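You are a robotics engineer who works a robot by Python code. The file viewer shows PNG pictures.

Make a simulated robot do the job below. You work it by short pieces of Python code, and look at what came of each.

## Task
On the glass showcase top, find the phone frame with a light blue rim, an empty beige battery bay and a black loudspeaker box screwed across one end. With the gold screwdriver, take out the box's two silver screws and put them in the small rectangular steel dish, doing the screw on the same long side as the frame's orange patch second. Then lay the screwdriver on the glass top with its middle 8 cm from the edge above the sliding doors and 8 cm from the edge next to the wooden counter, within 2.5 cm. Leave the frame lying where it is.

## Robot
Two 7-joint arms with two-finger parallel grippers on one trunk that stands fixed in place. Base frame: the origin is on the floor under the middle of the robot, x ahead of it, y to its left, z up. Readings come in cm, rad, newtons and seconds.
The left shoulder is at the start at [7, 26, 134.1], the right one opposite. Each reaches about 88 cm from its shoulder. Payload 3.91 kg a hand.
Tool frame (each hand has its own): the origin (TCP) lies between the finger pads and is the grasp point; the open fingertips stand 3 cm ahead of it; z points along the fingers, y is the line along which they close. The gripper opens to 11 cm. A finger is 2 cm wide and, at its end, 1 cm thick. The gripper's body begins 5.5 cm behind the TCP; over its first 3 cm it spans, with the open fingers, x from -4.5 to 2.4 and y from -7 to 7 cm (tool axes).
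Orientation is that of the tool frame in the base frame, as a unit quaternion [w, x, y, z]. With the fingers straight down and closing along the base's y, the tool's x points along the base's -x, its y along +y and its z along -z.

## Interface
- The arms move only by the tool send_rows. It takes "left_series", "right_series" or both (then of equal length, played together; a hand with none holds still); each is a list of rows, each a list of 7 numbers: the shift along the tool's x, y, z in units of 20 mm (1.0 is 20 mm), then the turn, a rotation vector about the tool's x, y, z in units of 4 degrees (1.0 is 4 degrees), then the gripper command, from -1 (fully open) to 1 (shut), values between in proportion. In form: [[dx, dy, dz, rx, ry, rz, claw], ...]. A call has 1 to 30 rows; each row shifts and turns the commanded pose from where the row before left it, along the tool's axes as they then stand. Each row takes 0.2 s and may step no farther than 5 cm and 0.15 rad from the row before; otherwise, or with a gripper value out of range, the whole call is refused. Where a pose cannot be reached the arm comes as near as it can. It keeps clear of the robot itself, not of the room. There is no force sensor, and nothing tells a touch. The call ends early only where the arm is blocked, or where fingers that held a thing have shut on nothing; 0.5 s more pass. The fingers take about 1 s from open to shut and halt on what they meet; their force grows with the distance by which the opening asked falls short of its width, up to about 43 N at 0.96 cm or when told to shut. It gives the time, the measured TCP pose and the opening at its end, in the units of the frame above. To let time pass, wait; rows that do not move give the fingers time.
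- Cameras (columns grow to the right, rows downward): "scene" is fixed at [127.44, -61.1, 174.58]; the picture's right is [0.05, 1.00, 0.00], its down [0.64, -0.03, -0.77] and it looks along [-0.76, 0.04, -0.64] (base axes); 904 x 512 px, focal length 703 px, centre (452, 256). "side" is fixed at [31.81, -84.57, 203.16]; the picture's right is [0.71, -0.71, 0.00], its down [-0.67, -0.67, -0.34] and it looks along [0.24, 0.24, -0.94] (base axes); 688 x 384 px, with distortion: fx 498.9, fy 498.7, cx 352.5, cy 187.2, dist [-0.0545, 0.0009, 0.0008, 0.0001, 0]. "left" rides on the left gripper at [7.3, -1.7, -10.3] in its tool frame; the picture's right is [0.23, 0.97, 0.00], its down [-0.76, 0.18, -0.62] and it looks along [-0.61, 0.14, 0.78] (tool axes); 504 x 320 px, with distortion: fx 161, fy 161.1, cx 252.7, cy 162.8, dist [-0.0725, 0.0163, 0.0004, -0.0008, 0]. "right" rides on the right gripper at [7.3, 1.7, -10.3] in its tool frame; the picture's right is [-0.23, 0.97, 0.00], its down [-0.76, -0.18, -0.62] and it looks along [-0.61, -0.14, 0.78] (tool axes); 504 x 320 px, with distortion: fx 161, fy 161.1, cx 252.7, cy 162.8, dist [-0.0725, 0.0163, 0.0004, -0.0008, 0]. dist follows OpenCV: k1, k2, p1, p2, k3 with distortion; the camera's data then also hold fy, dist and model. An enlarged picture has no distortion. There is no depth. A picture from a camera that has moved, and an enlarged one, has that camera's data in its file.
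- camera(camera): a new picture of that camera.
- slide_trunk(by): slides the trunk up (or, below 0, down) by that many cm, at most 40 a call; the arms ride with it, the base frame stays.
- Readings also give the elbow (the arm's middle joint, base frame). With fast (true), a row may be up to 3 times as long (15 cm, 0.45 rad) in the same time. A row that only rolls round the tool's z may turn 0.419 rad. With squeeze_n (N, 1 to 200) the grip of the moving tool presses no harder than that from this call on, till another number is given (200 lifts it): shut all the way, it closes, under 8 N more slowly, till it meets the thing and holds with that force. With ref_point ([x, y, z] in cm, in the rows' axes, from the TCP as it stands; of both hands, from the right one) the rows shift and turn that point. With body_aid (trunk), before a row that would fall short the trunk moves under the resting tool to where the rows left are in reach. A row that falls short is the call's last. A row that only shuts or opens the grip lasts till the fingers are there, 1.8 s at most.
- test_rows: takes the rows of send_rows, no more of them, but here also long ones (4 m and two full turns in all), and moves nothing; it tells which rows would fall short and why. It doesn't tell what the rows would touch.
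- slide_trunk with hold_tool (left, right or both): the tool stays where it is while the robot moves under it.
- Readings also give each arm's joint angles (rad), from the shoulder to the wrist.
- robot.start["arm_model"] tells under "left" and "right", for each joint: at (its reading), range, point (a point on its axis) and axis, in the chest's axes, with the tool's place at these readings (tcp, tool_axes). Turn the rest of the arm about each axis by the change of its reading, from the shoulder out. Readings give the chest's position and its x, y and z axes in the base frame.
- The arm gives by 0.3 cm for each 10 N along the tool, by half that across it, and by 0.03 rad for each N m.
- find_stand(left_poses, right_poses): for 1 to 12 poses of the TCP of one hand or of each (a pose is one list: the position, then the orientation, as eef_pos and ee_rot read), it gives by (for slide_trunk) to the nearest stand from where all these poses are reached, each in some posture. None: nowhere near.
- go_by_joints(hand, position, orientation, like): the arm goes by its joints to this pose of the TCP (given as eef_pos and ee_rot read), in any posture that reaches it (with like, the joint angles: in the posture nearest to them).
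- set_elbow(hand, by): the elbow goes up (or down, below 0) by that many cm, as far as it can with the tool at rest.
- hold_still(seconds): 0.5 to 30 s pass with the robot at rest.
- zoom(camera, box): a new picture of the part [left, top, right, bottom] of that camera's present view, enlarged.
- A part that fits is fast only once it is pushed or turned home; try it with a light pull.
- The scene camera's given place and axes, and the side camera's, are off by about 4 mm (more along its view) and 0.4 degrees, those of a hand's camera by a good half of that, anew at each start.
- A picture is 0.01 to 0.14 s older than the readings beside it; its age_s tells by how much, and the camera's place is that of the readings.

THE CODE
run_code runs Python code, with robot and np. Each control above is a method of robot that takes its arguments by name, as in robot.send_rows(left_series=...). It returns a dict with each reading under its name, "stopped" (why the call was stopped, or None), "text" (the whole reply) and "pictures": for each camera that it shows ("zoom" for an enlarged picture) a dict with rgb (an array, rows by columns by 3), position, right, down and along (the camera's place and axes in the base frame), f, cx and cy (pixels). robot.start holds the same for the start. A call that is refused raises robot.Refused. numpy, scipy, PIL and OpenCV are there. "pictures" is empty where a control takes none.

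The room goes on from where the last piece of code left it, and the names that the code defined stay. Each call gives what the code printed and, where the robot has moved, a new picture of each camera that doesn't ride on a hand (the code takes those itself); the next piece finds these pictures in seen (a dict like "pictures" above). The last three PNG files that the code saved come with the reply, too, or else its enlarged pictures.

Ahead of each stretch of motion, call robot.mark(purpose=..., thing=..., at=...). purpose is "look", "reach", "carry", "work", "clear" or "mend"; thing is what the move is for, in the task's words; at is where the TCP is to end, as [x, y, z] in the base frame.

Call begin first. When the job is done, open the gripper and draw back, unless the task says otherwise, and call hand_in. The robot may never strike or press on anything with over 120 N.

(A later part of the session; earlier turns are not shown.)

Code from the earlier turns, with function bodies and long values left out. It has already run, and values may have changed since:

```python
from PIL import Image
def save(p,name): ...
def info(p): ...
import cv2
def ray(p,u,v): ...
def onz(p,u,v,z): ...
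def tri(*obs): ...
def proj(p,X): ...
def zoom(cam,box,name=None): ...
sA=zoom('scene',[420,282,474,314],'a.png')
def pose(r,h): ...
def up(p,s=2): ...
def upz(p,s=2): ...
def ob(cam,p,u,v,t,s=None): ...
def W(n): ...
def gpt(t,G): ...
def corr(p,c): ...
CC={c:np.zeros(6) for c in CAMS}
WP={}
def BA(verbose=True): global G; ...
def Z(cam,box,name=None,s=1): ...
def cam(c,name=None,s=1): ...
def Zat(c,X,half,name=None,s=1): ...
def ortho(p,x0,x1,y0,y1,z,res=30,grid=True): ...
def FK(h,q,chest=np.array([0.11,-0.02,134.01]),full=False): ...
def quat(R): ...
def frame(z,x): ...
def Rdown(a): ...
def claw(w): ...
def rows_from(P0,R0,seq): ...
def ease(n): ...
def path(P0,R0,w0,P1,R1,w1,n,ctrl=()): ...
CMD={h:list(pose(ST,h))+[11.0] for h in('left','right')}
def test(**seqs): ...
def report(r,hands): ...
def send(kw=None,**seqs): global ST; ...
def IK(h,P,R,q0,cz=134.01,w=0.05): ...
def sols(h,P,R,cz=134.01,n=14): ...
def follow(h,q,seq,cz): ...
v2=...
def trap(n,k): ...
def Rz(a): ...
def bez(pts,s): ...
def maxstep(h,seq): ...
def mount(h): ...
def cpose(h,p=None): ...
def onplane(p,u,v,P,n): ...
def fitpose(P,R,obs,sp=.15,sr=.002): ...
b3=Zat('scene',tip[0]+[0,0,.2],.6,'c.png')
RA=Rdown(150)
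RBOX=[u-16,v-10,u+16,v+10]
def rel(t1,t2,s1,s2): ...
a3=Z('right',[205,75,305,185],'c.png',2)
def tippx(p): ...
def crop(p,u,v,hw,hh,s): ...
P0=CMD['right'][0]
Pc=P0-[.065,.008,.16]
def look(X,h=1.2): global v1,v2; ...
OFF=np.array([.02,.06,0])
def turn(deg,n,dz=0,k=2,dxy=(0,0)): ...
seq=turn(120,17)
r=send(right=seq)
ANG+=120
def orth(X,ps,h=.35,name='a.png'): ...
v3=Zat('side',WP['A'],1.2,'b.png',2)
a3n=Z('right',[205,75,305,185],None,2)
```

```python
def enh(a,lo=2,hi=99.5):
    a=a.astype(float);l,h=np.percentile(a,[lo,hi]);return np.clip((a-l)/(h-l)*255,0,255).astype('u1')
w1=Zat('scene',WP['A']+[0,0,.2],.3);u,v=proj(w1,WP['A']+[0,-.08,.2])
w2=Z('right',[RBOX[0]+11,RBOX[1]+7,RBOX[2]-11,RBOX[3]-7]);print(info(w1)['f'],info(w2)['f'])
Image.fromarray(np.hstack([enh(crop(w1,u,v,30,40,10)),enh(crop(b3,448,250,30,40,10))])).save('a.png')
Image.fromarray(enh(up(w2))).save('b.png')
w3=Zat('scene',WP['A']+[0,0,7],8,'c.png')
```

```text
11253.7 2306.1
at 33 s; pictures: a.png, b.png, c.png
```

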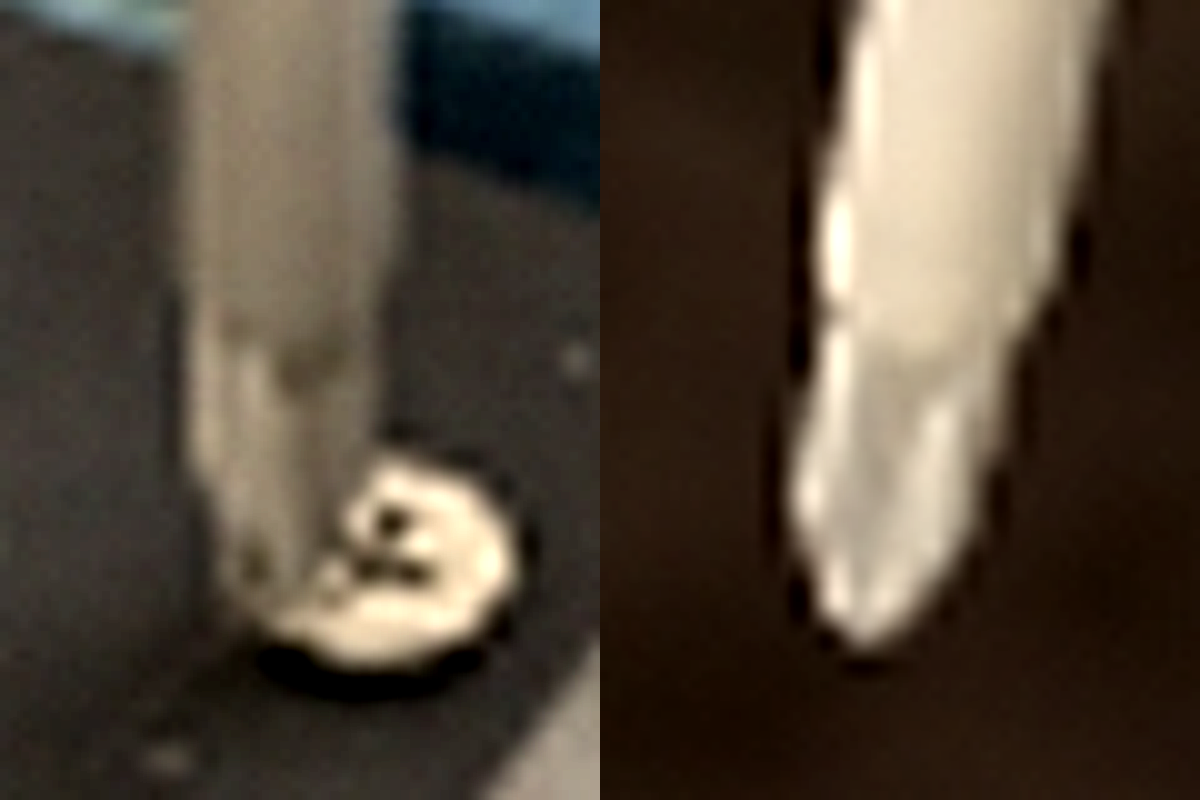

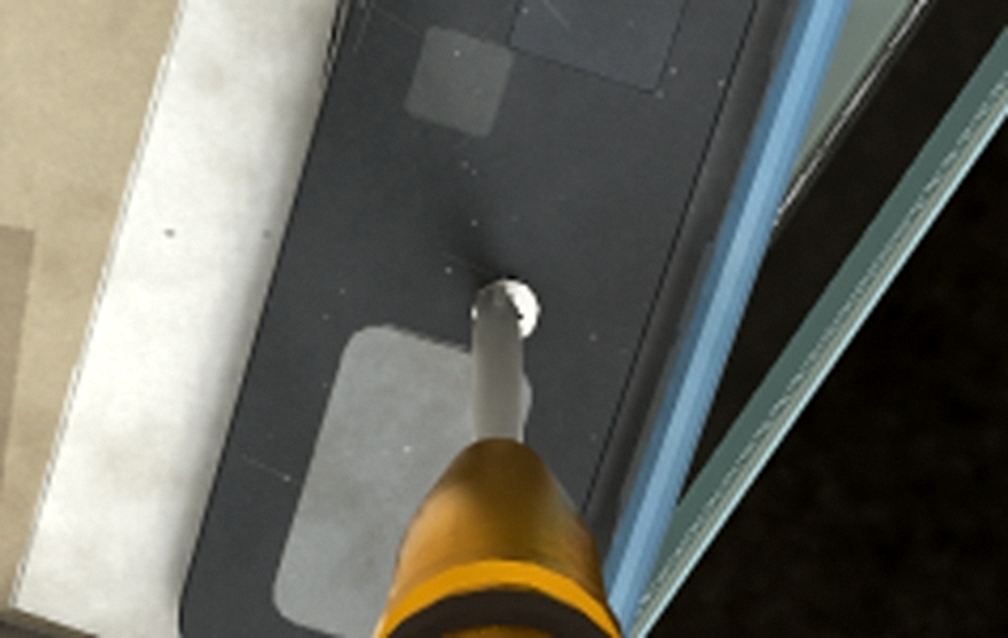

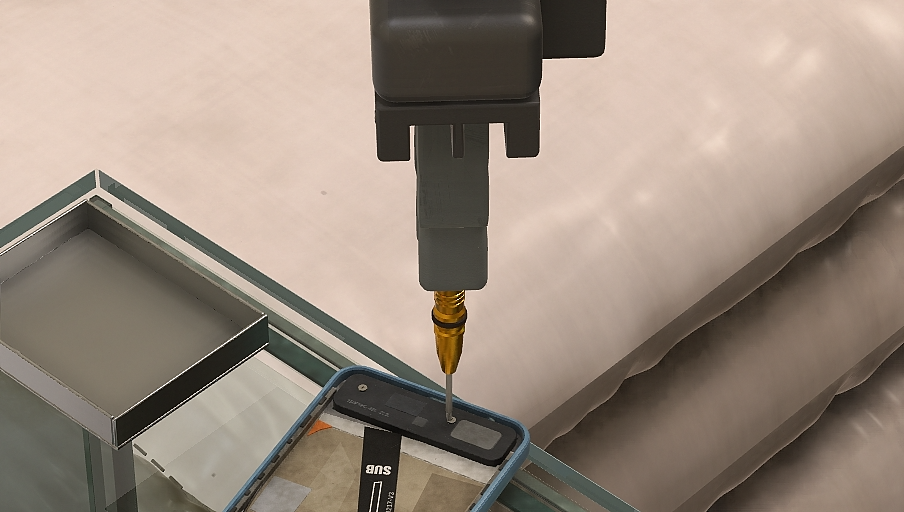

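```python
P0=CMD['right'][0];R0=CMD['right'][1];P1=P0+[-.03,.11,.55]
robot.mark(purpose='mend',thing='first silver screw of the loudspeaker box',at=P1.tolist())
r=send(right=[(P0+[0,0,.25],R0,0),(P0+[-.02,.07,.45],R0,0),(P1,R0,0)])
look(WP['A']);v3=Zat('side',WP['A'],1.2)
orth(WP['A'],[v1,v3,v2],name='a.png')
```

```text
right P [ 42.85 -58.42 106.02] err [-0.018 -0.098  0.027] rot err [ 0.001 -0.001  0.001] w 0.94 q [-0.482, 2.232, 0.0, 1.738, -0.904, 0.478, 0.504]
t 33.8 stopped None chest [-0.05, -0.14, 124.05]
at 34 s; pictures: scene, side, c.png, b.png, a.png
```

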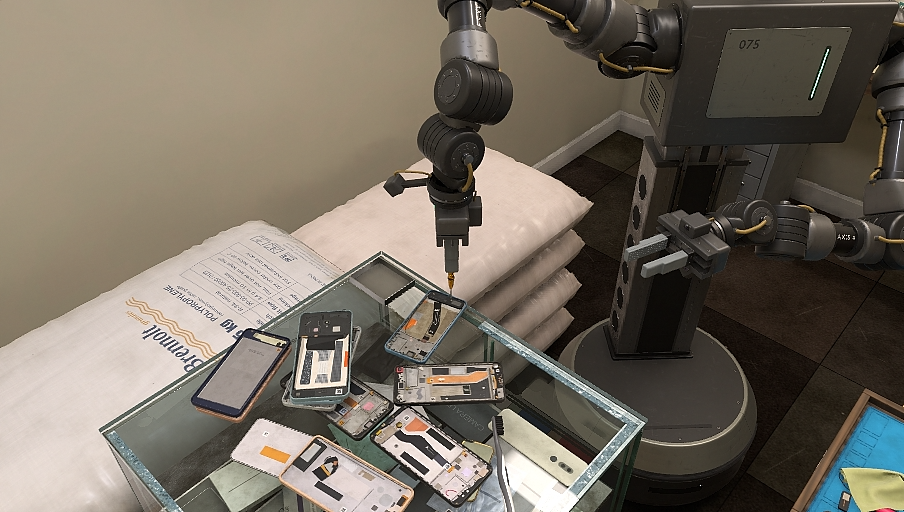

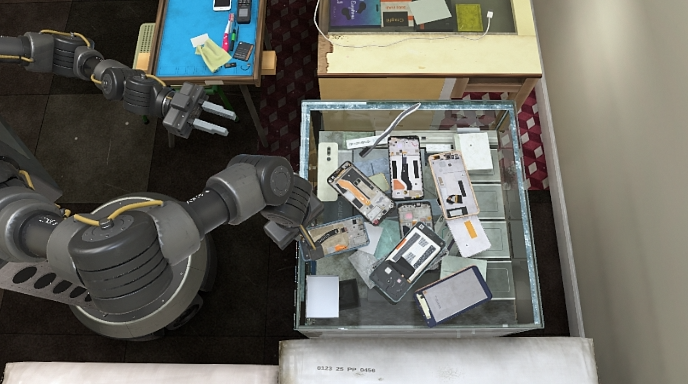

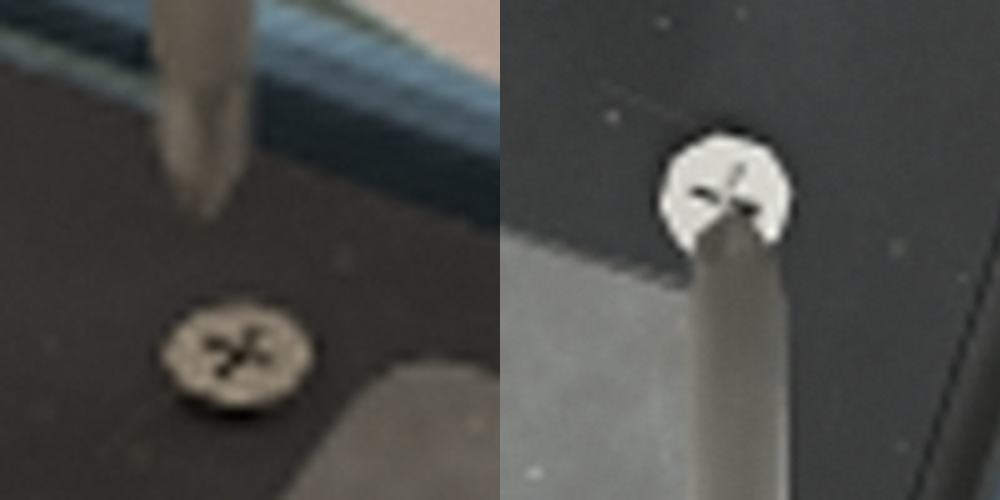

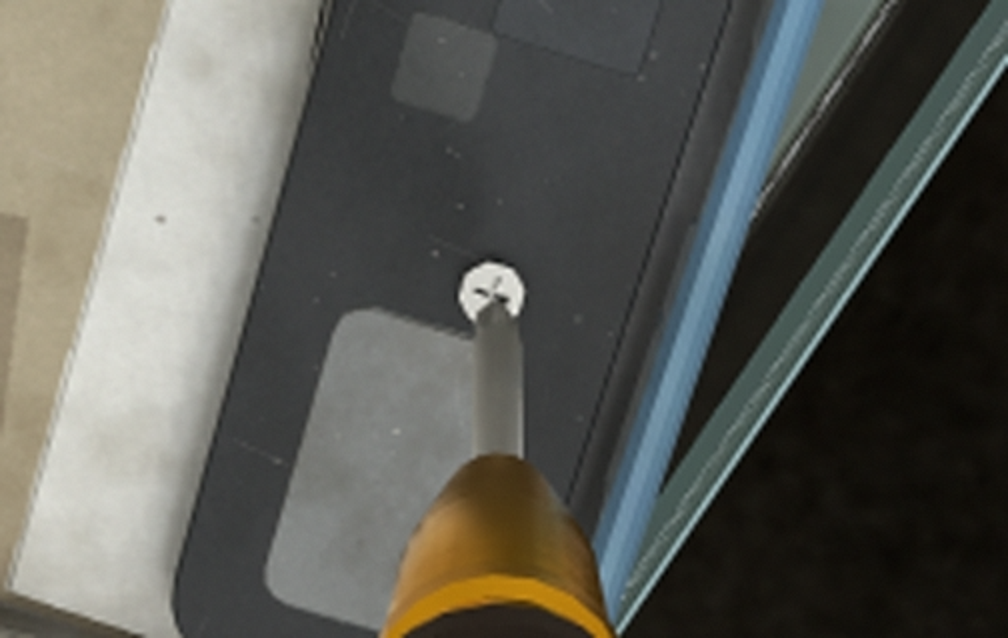

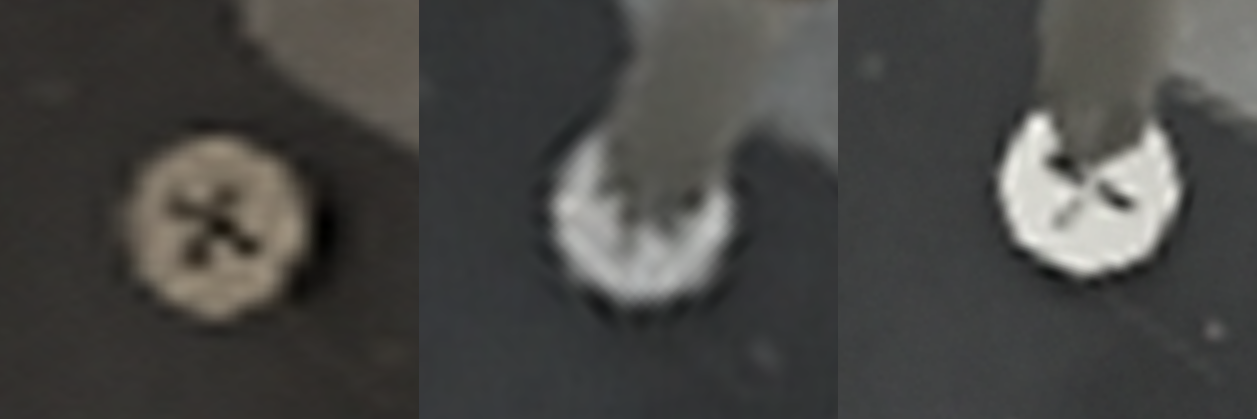

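```python
from scipy import ndimage as ni
def headfit(p,X,h=.35):
    res=300;im=ortho(p,X[0]-h,X[0]+h,X[1]-h,X[1]+h,X[2],res,False).astype(float).mean(2)
    th=(np.percentile(im,20)+np.percentile(im,93))/2;m=ni.binary_fill_holes(im>th);lab,n=ni.label(m)
    k=lab[im.shape[0]//2,im.shape[1]//2] or np.argmax(np.bincount(lab.ravel())[1:])+1
    cy,cx=ni.center_of_mass(lab==k);an=np.radians(np.arange(0,360,2));rs=np.arange(.11,.22,.001)
    rad=[]
    for a in an:
        pr=ni.map_coordinates(im,[cy-rs*res*np.sin(a),cx+rs*res*np.cos(a)],order=1);rad.append(rs[np.argmax(pr<th)])
    rad=np.array(rad);H={n:(round(abs((rad*np.exp(1j*n*an)).mean())*2e4),round(np.degrees(np.angle((rad*np.exp(1j*n*an)).mean()))/n,1)) for n in(8,10,12,14)}
    ring=np.mean([ni.map_coordinates(im,[cy-q*res*np.sin(an),cx+q*res*np.cos(an)],order=1) for q in(.04,.055,.07)],0)
    cr=np.degrees(np.angle((-(ring-ring.mean())*np.exp(4j*an)).mean()))/4
    return np.array([X[0]-h+cx/res,X[1]+h-cy/res]),round(rad.mean(),3),round(cr,1),H
sAc=corr(sA,CC['scene'])
for nm,p in(('start',sAc),('now',v1)):
    a=headfit(p,WP['A']);b=headfit(p,WP['B']);print(nm,a[0]-b[0],a[1:3],b[1:3],a[0]-WP['A'][:2])
ims=[]
for n in 'AB':
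    p=Zat('right',WP[n],.8);print(n,headfit(p,WP[n]));X=WP[n];ims.append(ortho(p,X[0]-.3,X[0]+.3,X[1]-.3,X[1]+.3,X[2],700,False)[:419,:419])
Image.fromarray(np.hstack(ims)).save('a.png')
```

```text
start [1.642 2.858] (np.float64(0.147), np.float64(-33.8)) (np.float64(0.147), np.float64(-30.7)) [-0.008 -0.007]
now [1.643 2.858] (np.float64(0.147), np.float64(-29.9)) (np.float64(0.147), np.float64(-27.4)) [ 0.009 -0.026]
A (array([ 42.896, -58.308]), np.float64(0.135), np.float64(13.8), {8: (55, np.float64(-6.9)), 10: (14, np.float64(12.4)), 12: (24, np.float64(8.2)), 14: (20, np.float64(-7.3))})
B (array([ 41.262, -61.134]), np.float64(0.146), np.float64(-29.1), {8: (24, np.float64(-6.5)), 10: (4, np.float64(9.2)), 12: (3, np.float64(-6.9)), 14: (8, np.float64(5.4))})
at 34 s; pictures: a.png
```

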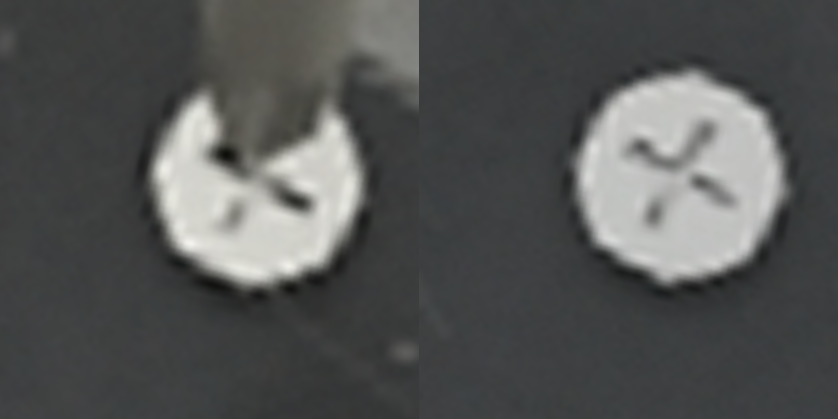

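```python
def sr(c,X,half,n=10,out=500):
    p=cam(c);u,v=proj(p,X);d=np.array(X)-p['position'];w=d@p['along'];x0,y0=d@p['right']/w,d@p['down']/w
    f=out/2/(half/w);H,Wd=p['rgb'].shape[:2];acc=0;rng=np.random.default_rng(1)
    gx,gy=np.meshgrid(x0+(np.arange(out)-out/2)/f,y0+(np.arange(out)-out/2)/f)
    for i in range(n):
        hh=max(H/2/rng.uniform(6.2,8),half/w*p['f']*1.3);ww=hh*Wd/H;ju,jv=rng.uniform(-2,2,2)
        z=zoom(c,[max(0,u+ju-ww),max(0,v+jv-hh),min(Wd,u+ju+ww),min(H,v+jv+hh)])
        acc=acc+cv2.remap(z['rgb'].astype('f4'),(z['cx']+z['f']*gx).astype('f4'),(z['cy']+z['f']*gy).astype('f4'),cv2.INTER_CUBIC)
    q={k:p[k] for k in('position','right','down','along','raw')};q.update(f=f,cx=out/2-f*x0,cy=out/2-f*y0,rgb=np.clip(acc/n,0,255).astype('u1'));return q
import time;t0=time.time()
X=WP['A']+[0,-.08,.45]
s1=sr('scene',X,.45,16);s2=sr('right',X,.45,16);s3=sr('side',X,.45,16);print(time.time()-t0)
Image.fromarray(np.hstack([enh(s1['rgb']),enh(s2['rgb'],2,93),enh(s3['rgb'],2,93)])).save('a.png')
s4=sr('right',CMD['right'][0]+[0,0,0],2.2,8,700);save(s4,'b.png')
```

```text
15.979295015335083
at 34 s; pictures: a.png, b.png
```

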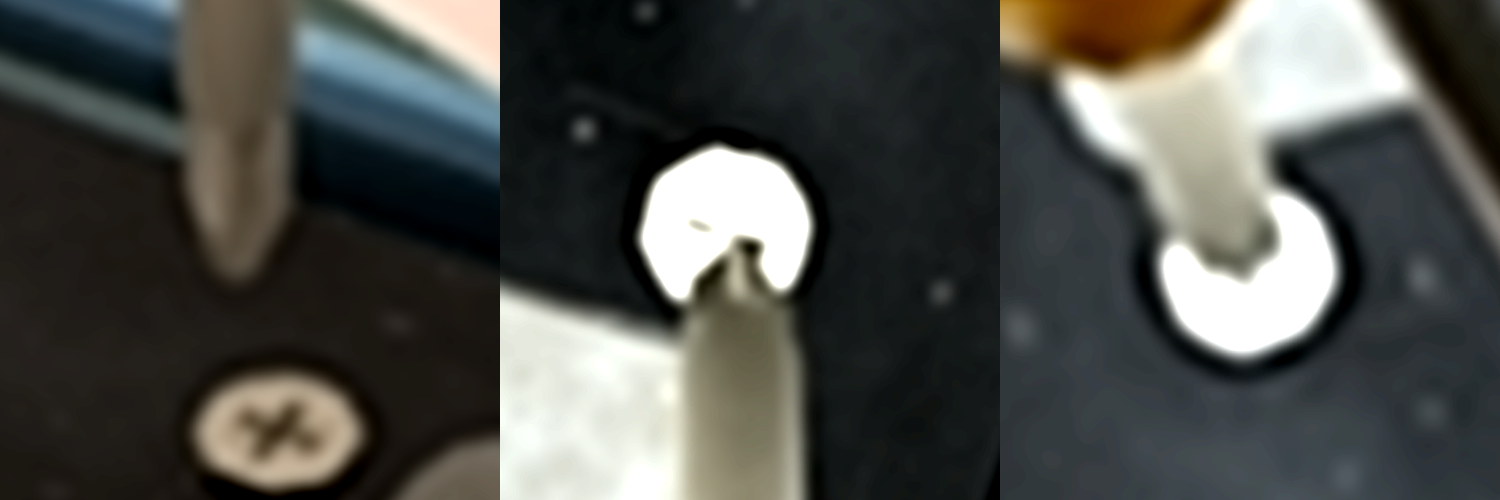

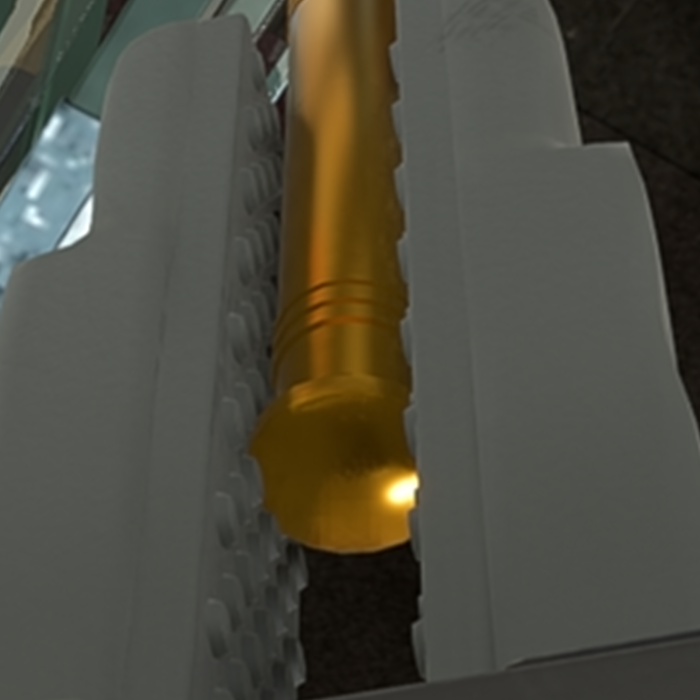

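```python
def rel3(obs):
    T,e1=tri(*[(p,*t) for p,t,s in obs]);S,e2=tri(*[(p,*s) for p,t,s in obs]);print('tip-screw',T-S,np.round(e1,3),np.round(e2,3));return T-S
o1=(s1,(236,279),(279,430));o2=(s2,(240,255),(226,228));o3=(s3,(240,266),(250,270))
rel3([o1,o2]);rel3([o1,o3]);d=rel3([o1,o2,o3])
c=cpose('right');print('tip in tool',c[1].T@(onplane(s2,240,255,c[0]+10.0*c[1][:,2],c[1][:,2])-c[0]))
OFF=np.array([.13,.06,0])
seq=turn(-17,4,dz=.12-d[2],k=1,dxy=-d[:2])
r=send(right=seq);ANG=253
def three(X,h=.45,n=10,name='a.png'):
    global s1,s2,s3
    s1=sr('scene',X,h,n);s2=sr('right',X,h,n);s3=sr('side',X,h,n)
    Image.fromarray(np.hstack([enh(s['rgb'],1,99.8) for s in(s1,s2,s3)])).save(name)
three(WP['A']+[0,0,.1])
```

```text
tip-screw [-0.04  -0.072  0.341] [0.022 0.022] [0.017 0.017]
tip-screw [-0.041 -0.07   0.34 ] [0.018 0.018] [0.013 0.013]
tip-screw [-0.041 -0.069  0.341] [0.028 0.032 0.029] [0.021 0.03  0.027]
tip in tool [ 0.12   0.073 10.   ]
right P [ 42.97 -58.36 105.76] err [ 0.026 -0.084 -0.013] rot err [ 0.001 -0.002  0.003] w 0.94 q [-0.496, 2.208, 0.044, 1.728, -0.948, 0.463, 0.784]
t 34.9 stopped None chest [-0.06, -0.12, 124.05]
at 35 s; pictures: scene, side, a.png
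```

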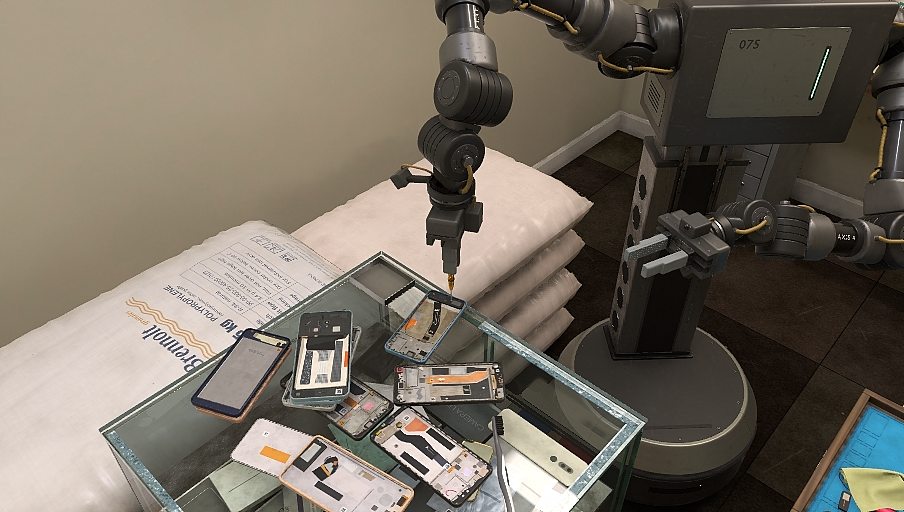

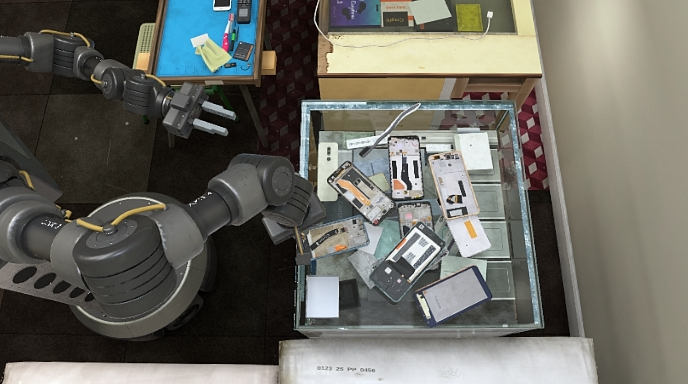

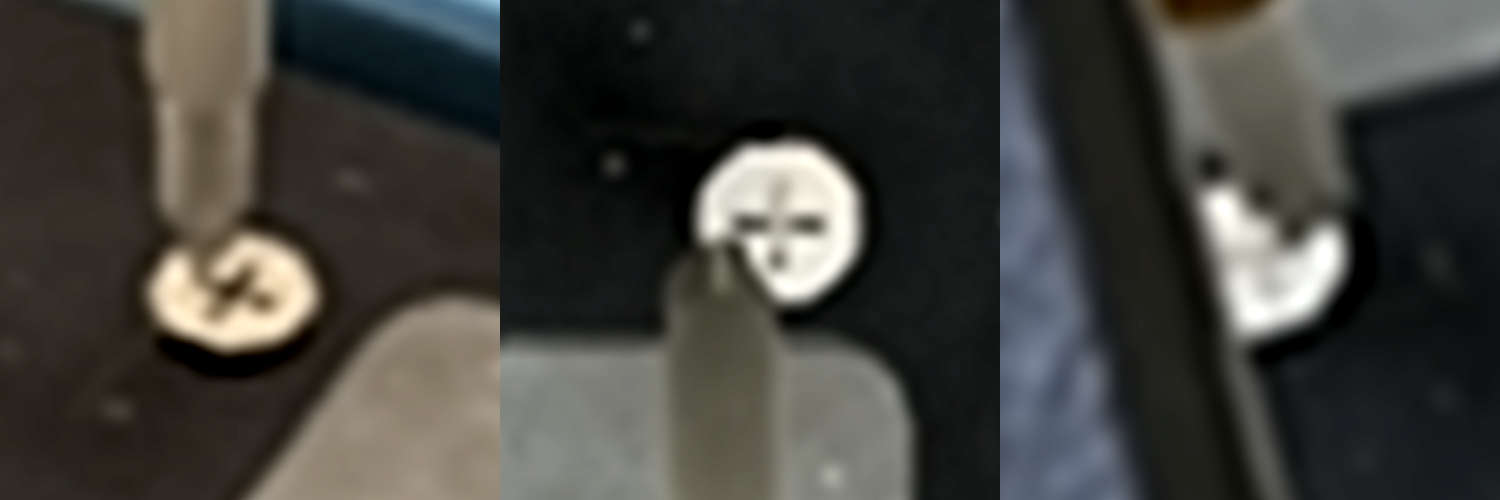

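```python
d=rel3([(s1,(207,275),(234,293)),(s2,(221,252),(280,223))])
P0,R0,_=CMD['right']
r=send(right=[(P0+[-d[0]*.75,-d[1]*.9,-.03],R0,0)])
three(WP['A']+[0,0,.1])
```

```text
tip-screw [ 0.095 -0.051  0.136] [0.028 0.028] [0.028 0.028]
right P [ 42.83 -58.34 105.83] err [-0.043 -0.11   0.087] rot err [-0.    -0.003  0.003] w 0.94 q [-0.492, 2.206, 0.044, 1.735, -0.948, 0.459, 0.787]
t 35.4 stopped None chest [-0.06, -0.12, 124.05]
at 35 s; pictures: scene, side, a.png
```

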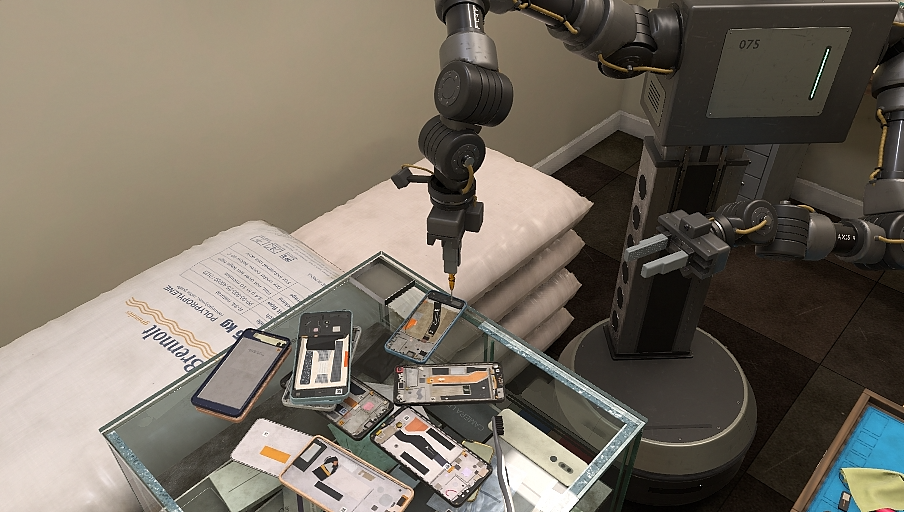

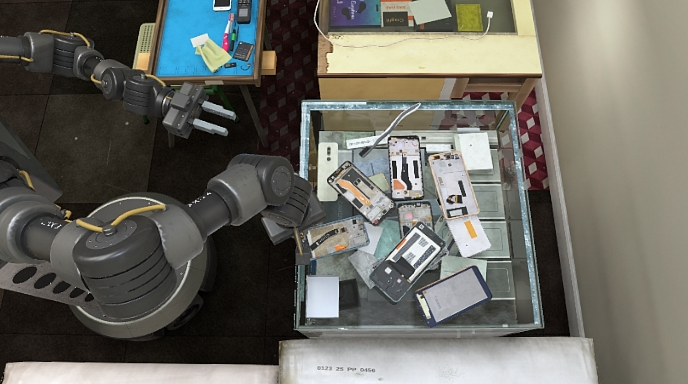

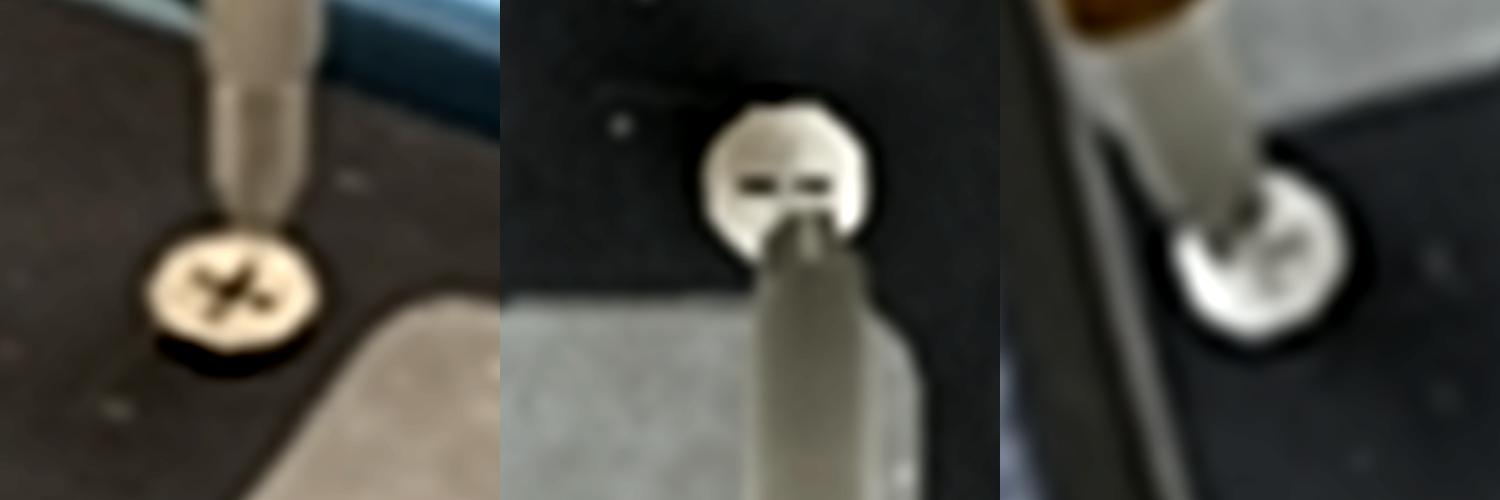

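```python
d=rel3([(s1,(259,236),(234,293)),(s2,(309,222),(286,185))])
P0,R0,_=CMD['right'];Zc=P0[2]-d[2];print(Zc)
robot.mark(purpose='work',thing='first silver screw of the loudspeaker box',at=[P0[0],P0[1],Zc-.15])
r=send(right=[(P0+[0,-.005,-.09],R0,0),(P0+[0,-.01,-d[2]-.08],R0,0)])
three(WP['A']+[0,0,.1])
```

```text
tip-screw [-0.024  0.044  0.116] [0.004 0.004] [0.006 0.006]
105.6263584793944
right P [ 42.8  -58.26 105.59] err [-0.073 -0.02   0.044] rot err [-0.    -0.003  0.003] w 0.94 q [-0.497, 2.204, 0.045, 1.737, -0.946, 0.456, 0.789]
t 36.3 stopped None chest [-0.07, -0.11, 124.05]
at 36 s; pictures: scene, side, a.png
```

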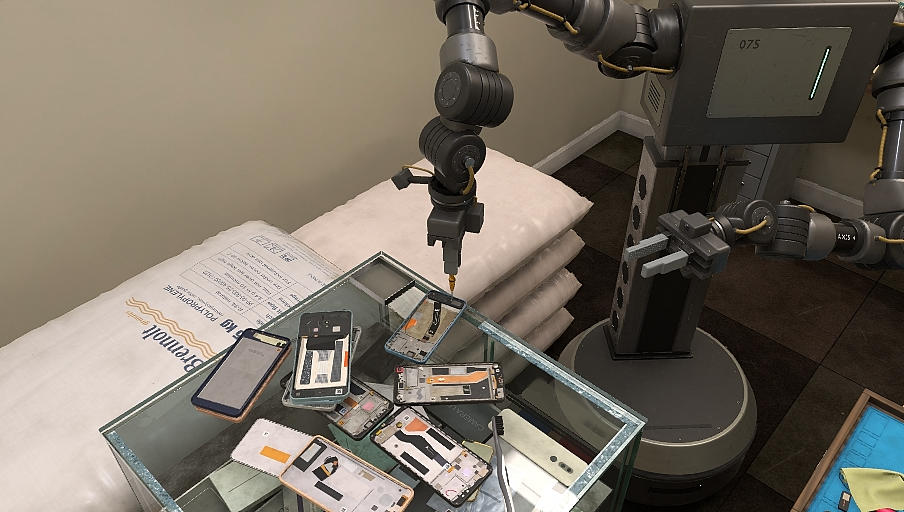

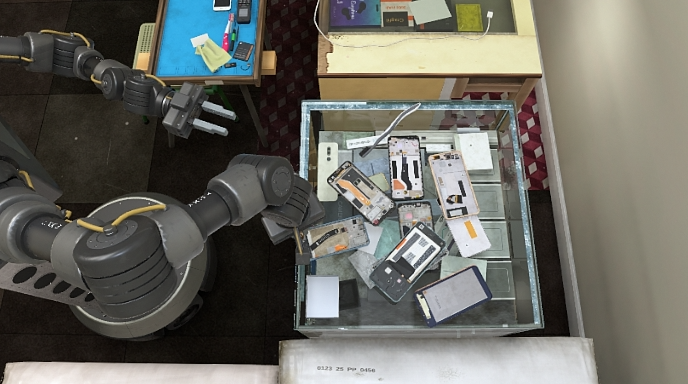

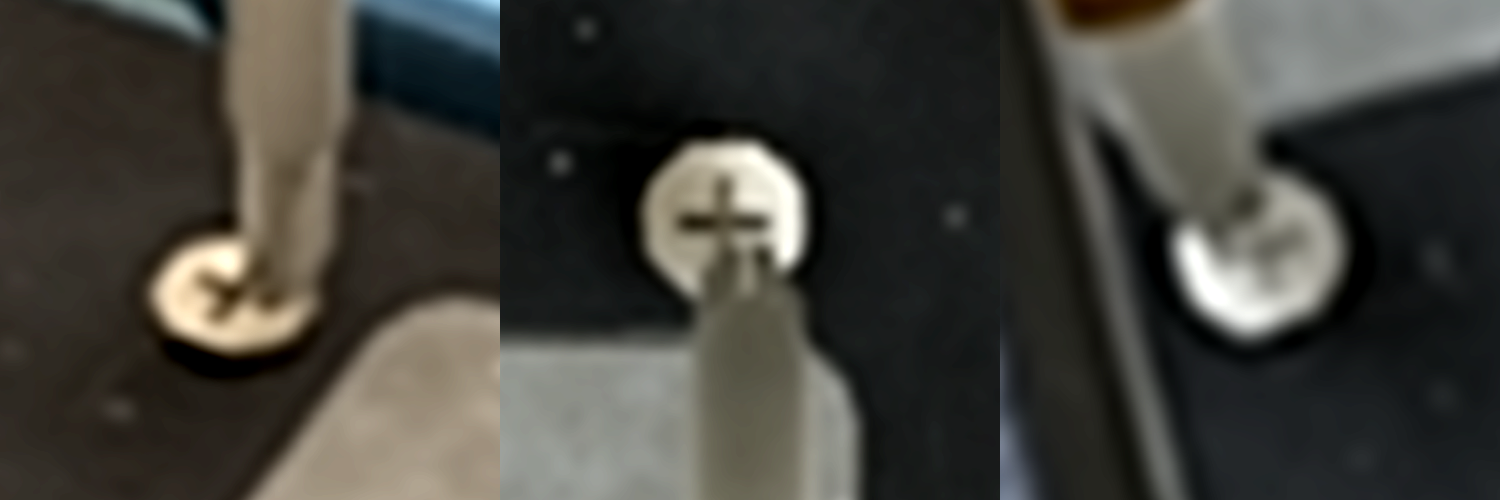

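```python
P0,R0,_=CMD['right']
r=send(right=[(P0+[0.005,-.05,.03],R0,0)])
three(WP['A']+[0,0,.1])
```

```text
right P [ 42.82 -58.3  105.58] err [-0.058 -0.01   0.004] rot err [-0.    -0.003  0.003] w 0.94 q [-0.497, 2.204, 0.045, 1.733, -0.946, 0.457, 0.787]
t 36.7 stopped None chest [-0.07, -0.11, 124.05]
at 37 s; pictures: scene, side, a.png
```

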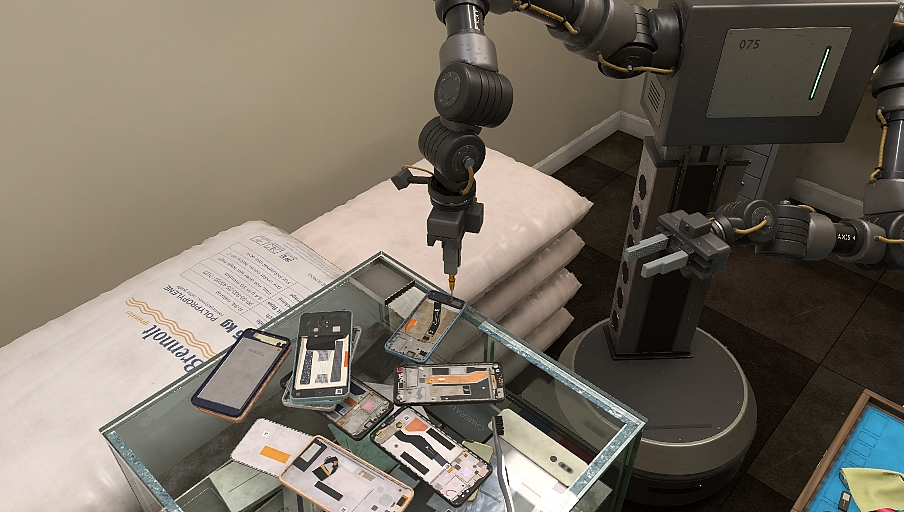

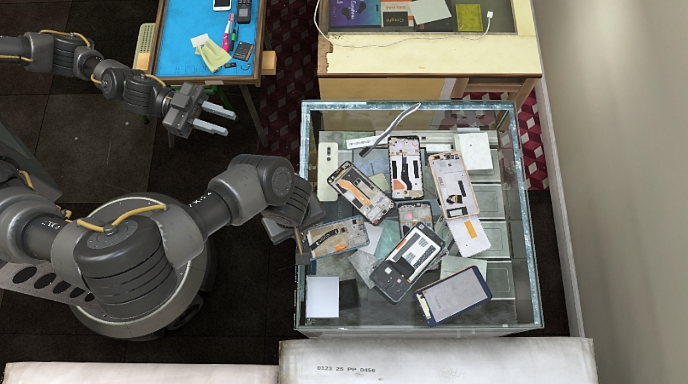

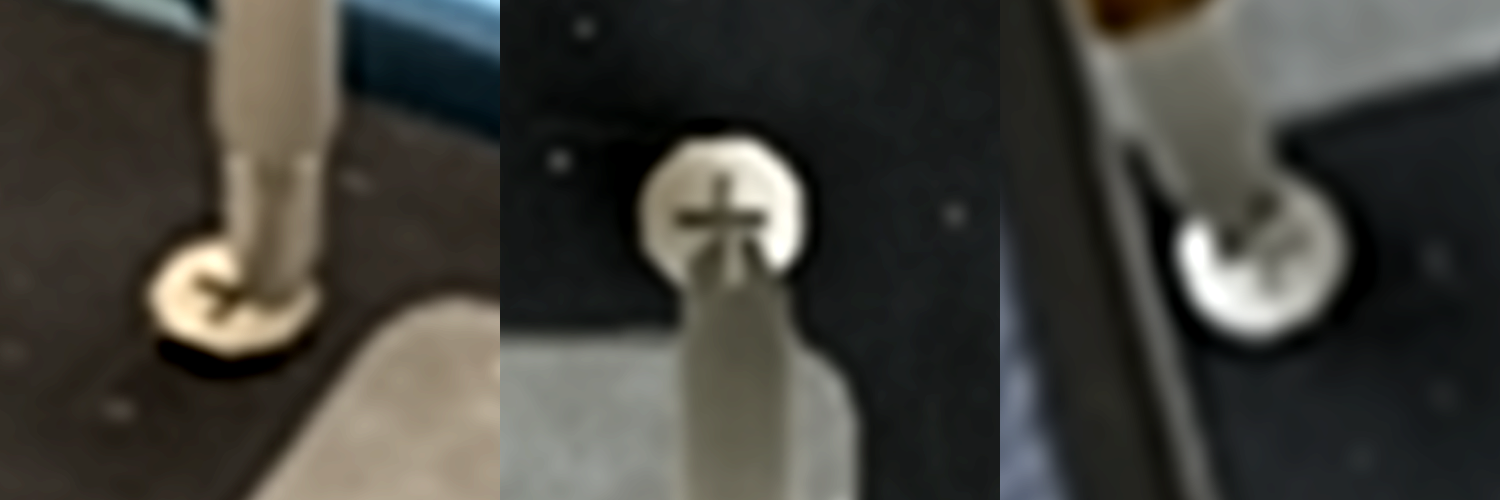

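```python
P0,R0,_=CMD['right'];P1=P0+[0.0,-.075,0]
r=send(right=[(P1+[0,0,.02],R0,0),(P1,R0,0),(P1-[0,0,.15],R0,0),(P1-[0,0,.35],R0,0)])
three(WP['A']+[0,0,.1]);v1=Zat('scene',WP['A']+[0,0,.4],1.2,'b.png');v2=Z('right',RBOX,'c.png',2)
```

```text
right P [ 42.91 -58.25 105.61] err [0.032 0.115 0.384] rot err [-0.002 -0.004  0.003] w 0.94 q [-0.501, 2.204, 0.044, 1.73, -0.944, 0.457, 0.784]
t 37.7 stopped None chest [-0.03, -0.03, 124.07]
at 38 s; pictures: scene, side, a.png, b.png, c.png
```

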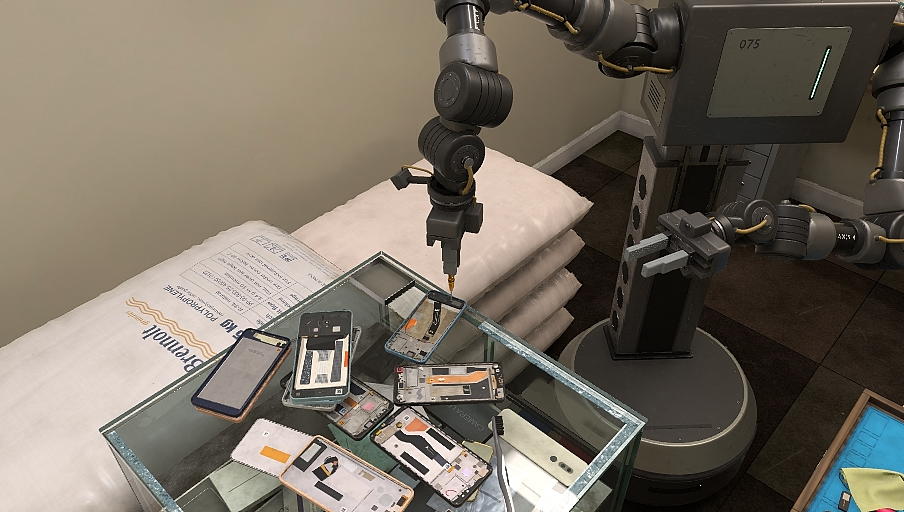

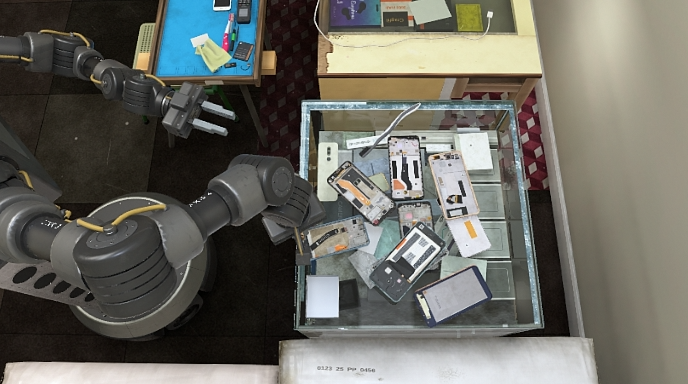

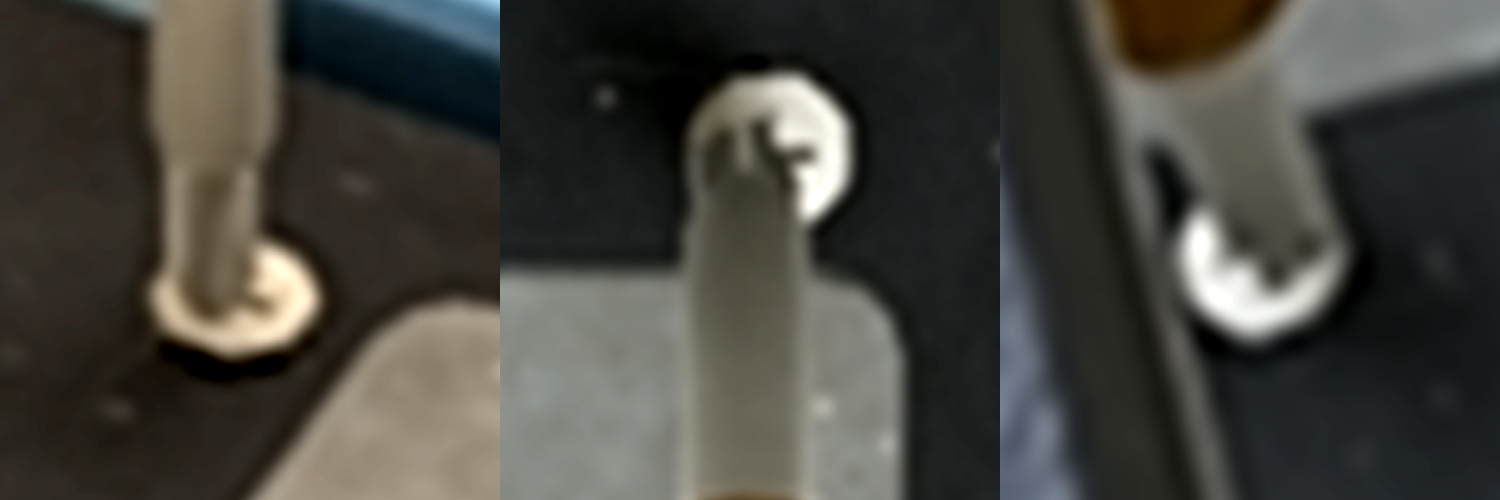

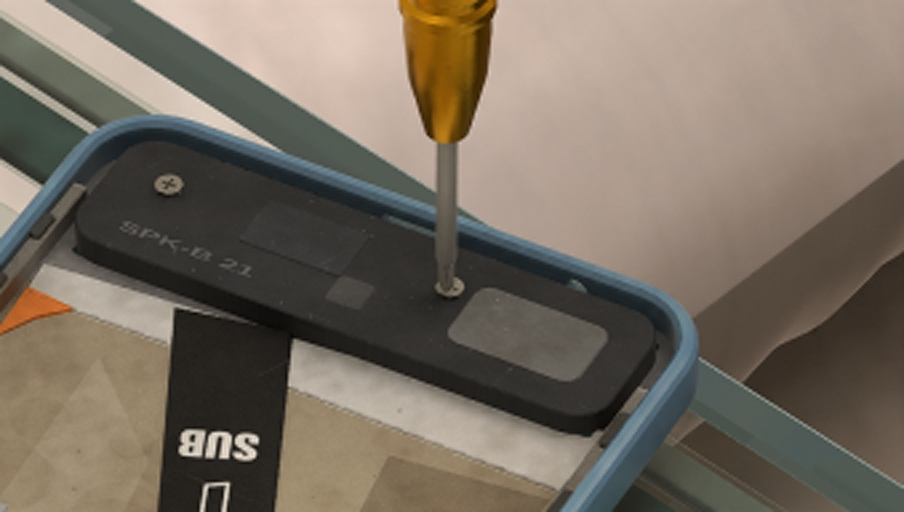

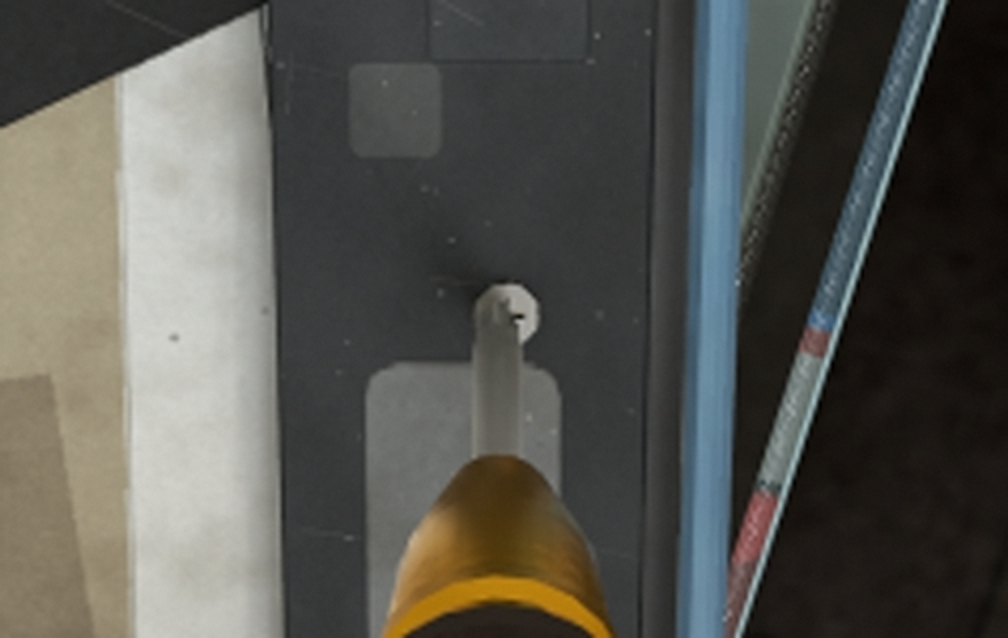

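```python
seq=turn(45,8);r=send(right=seq);ANG+=45
three(WP['A']+[0,0,.1]);v1=Zat('scene',WP['A']+[0,0,.4],1.2,'b.png');v2=Z('right',RBOX,'c.png',2)
```

```text
right P [ 42.78 -58.33 105.53] err [ 0.005 -0.002  0.304] rot err [-0.001 -0.002 -0.   ] w 0.94 q [-0.49, 2.269, -0.056, 1.751, -0.82, 0.483, 0.049]
t 39.7 stopped None chest [-0.04, 0.0, 124.06]
at 40 s; pictures: scene, side, a.png, b.png, c.png
```

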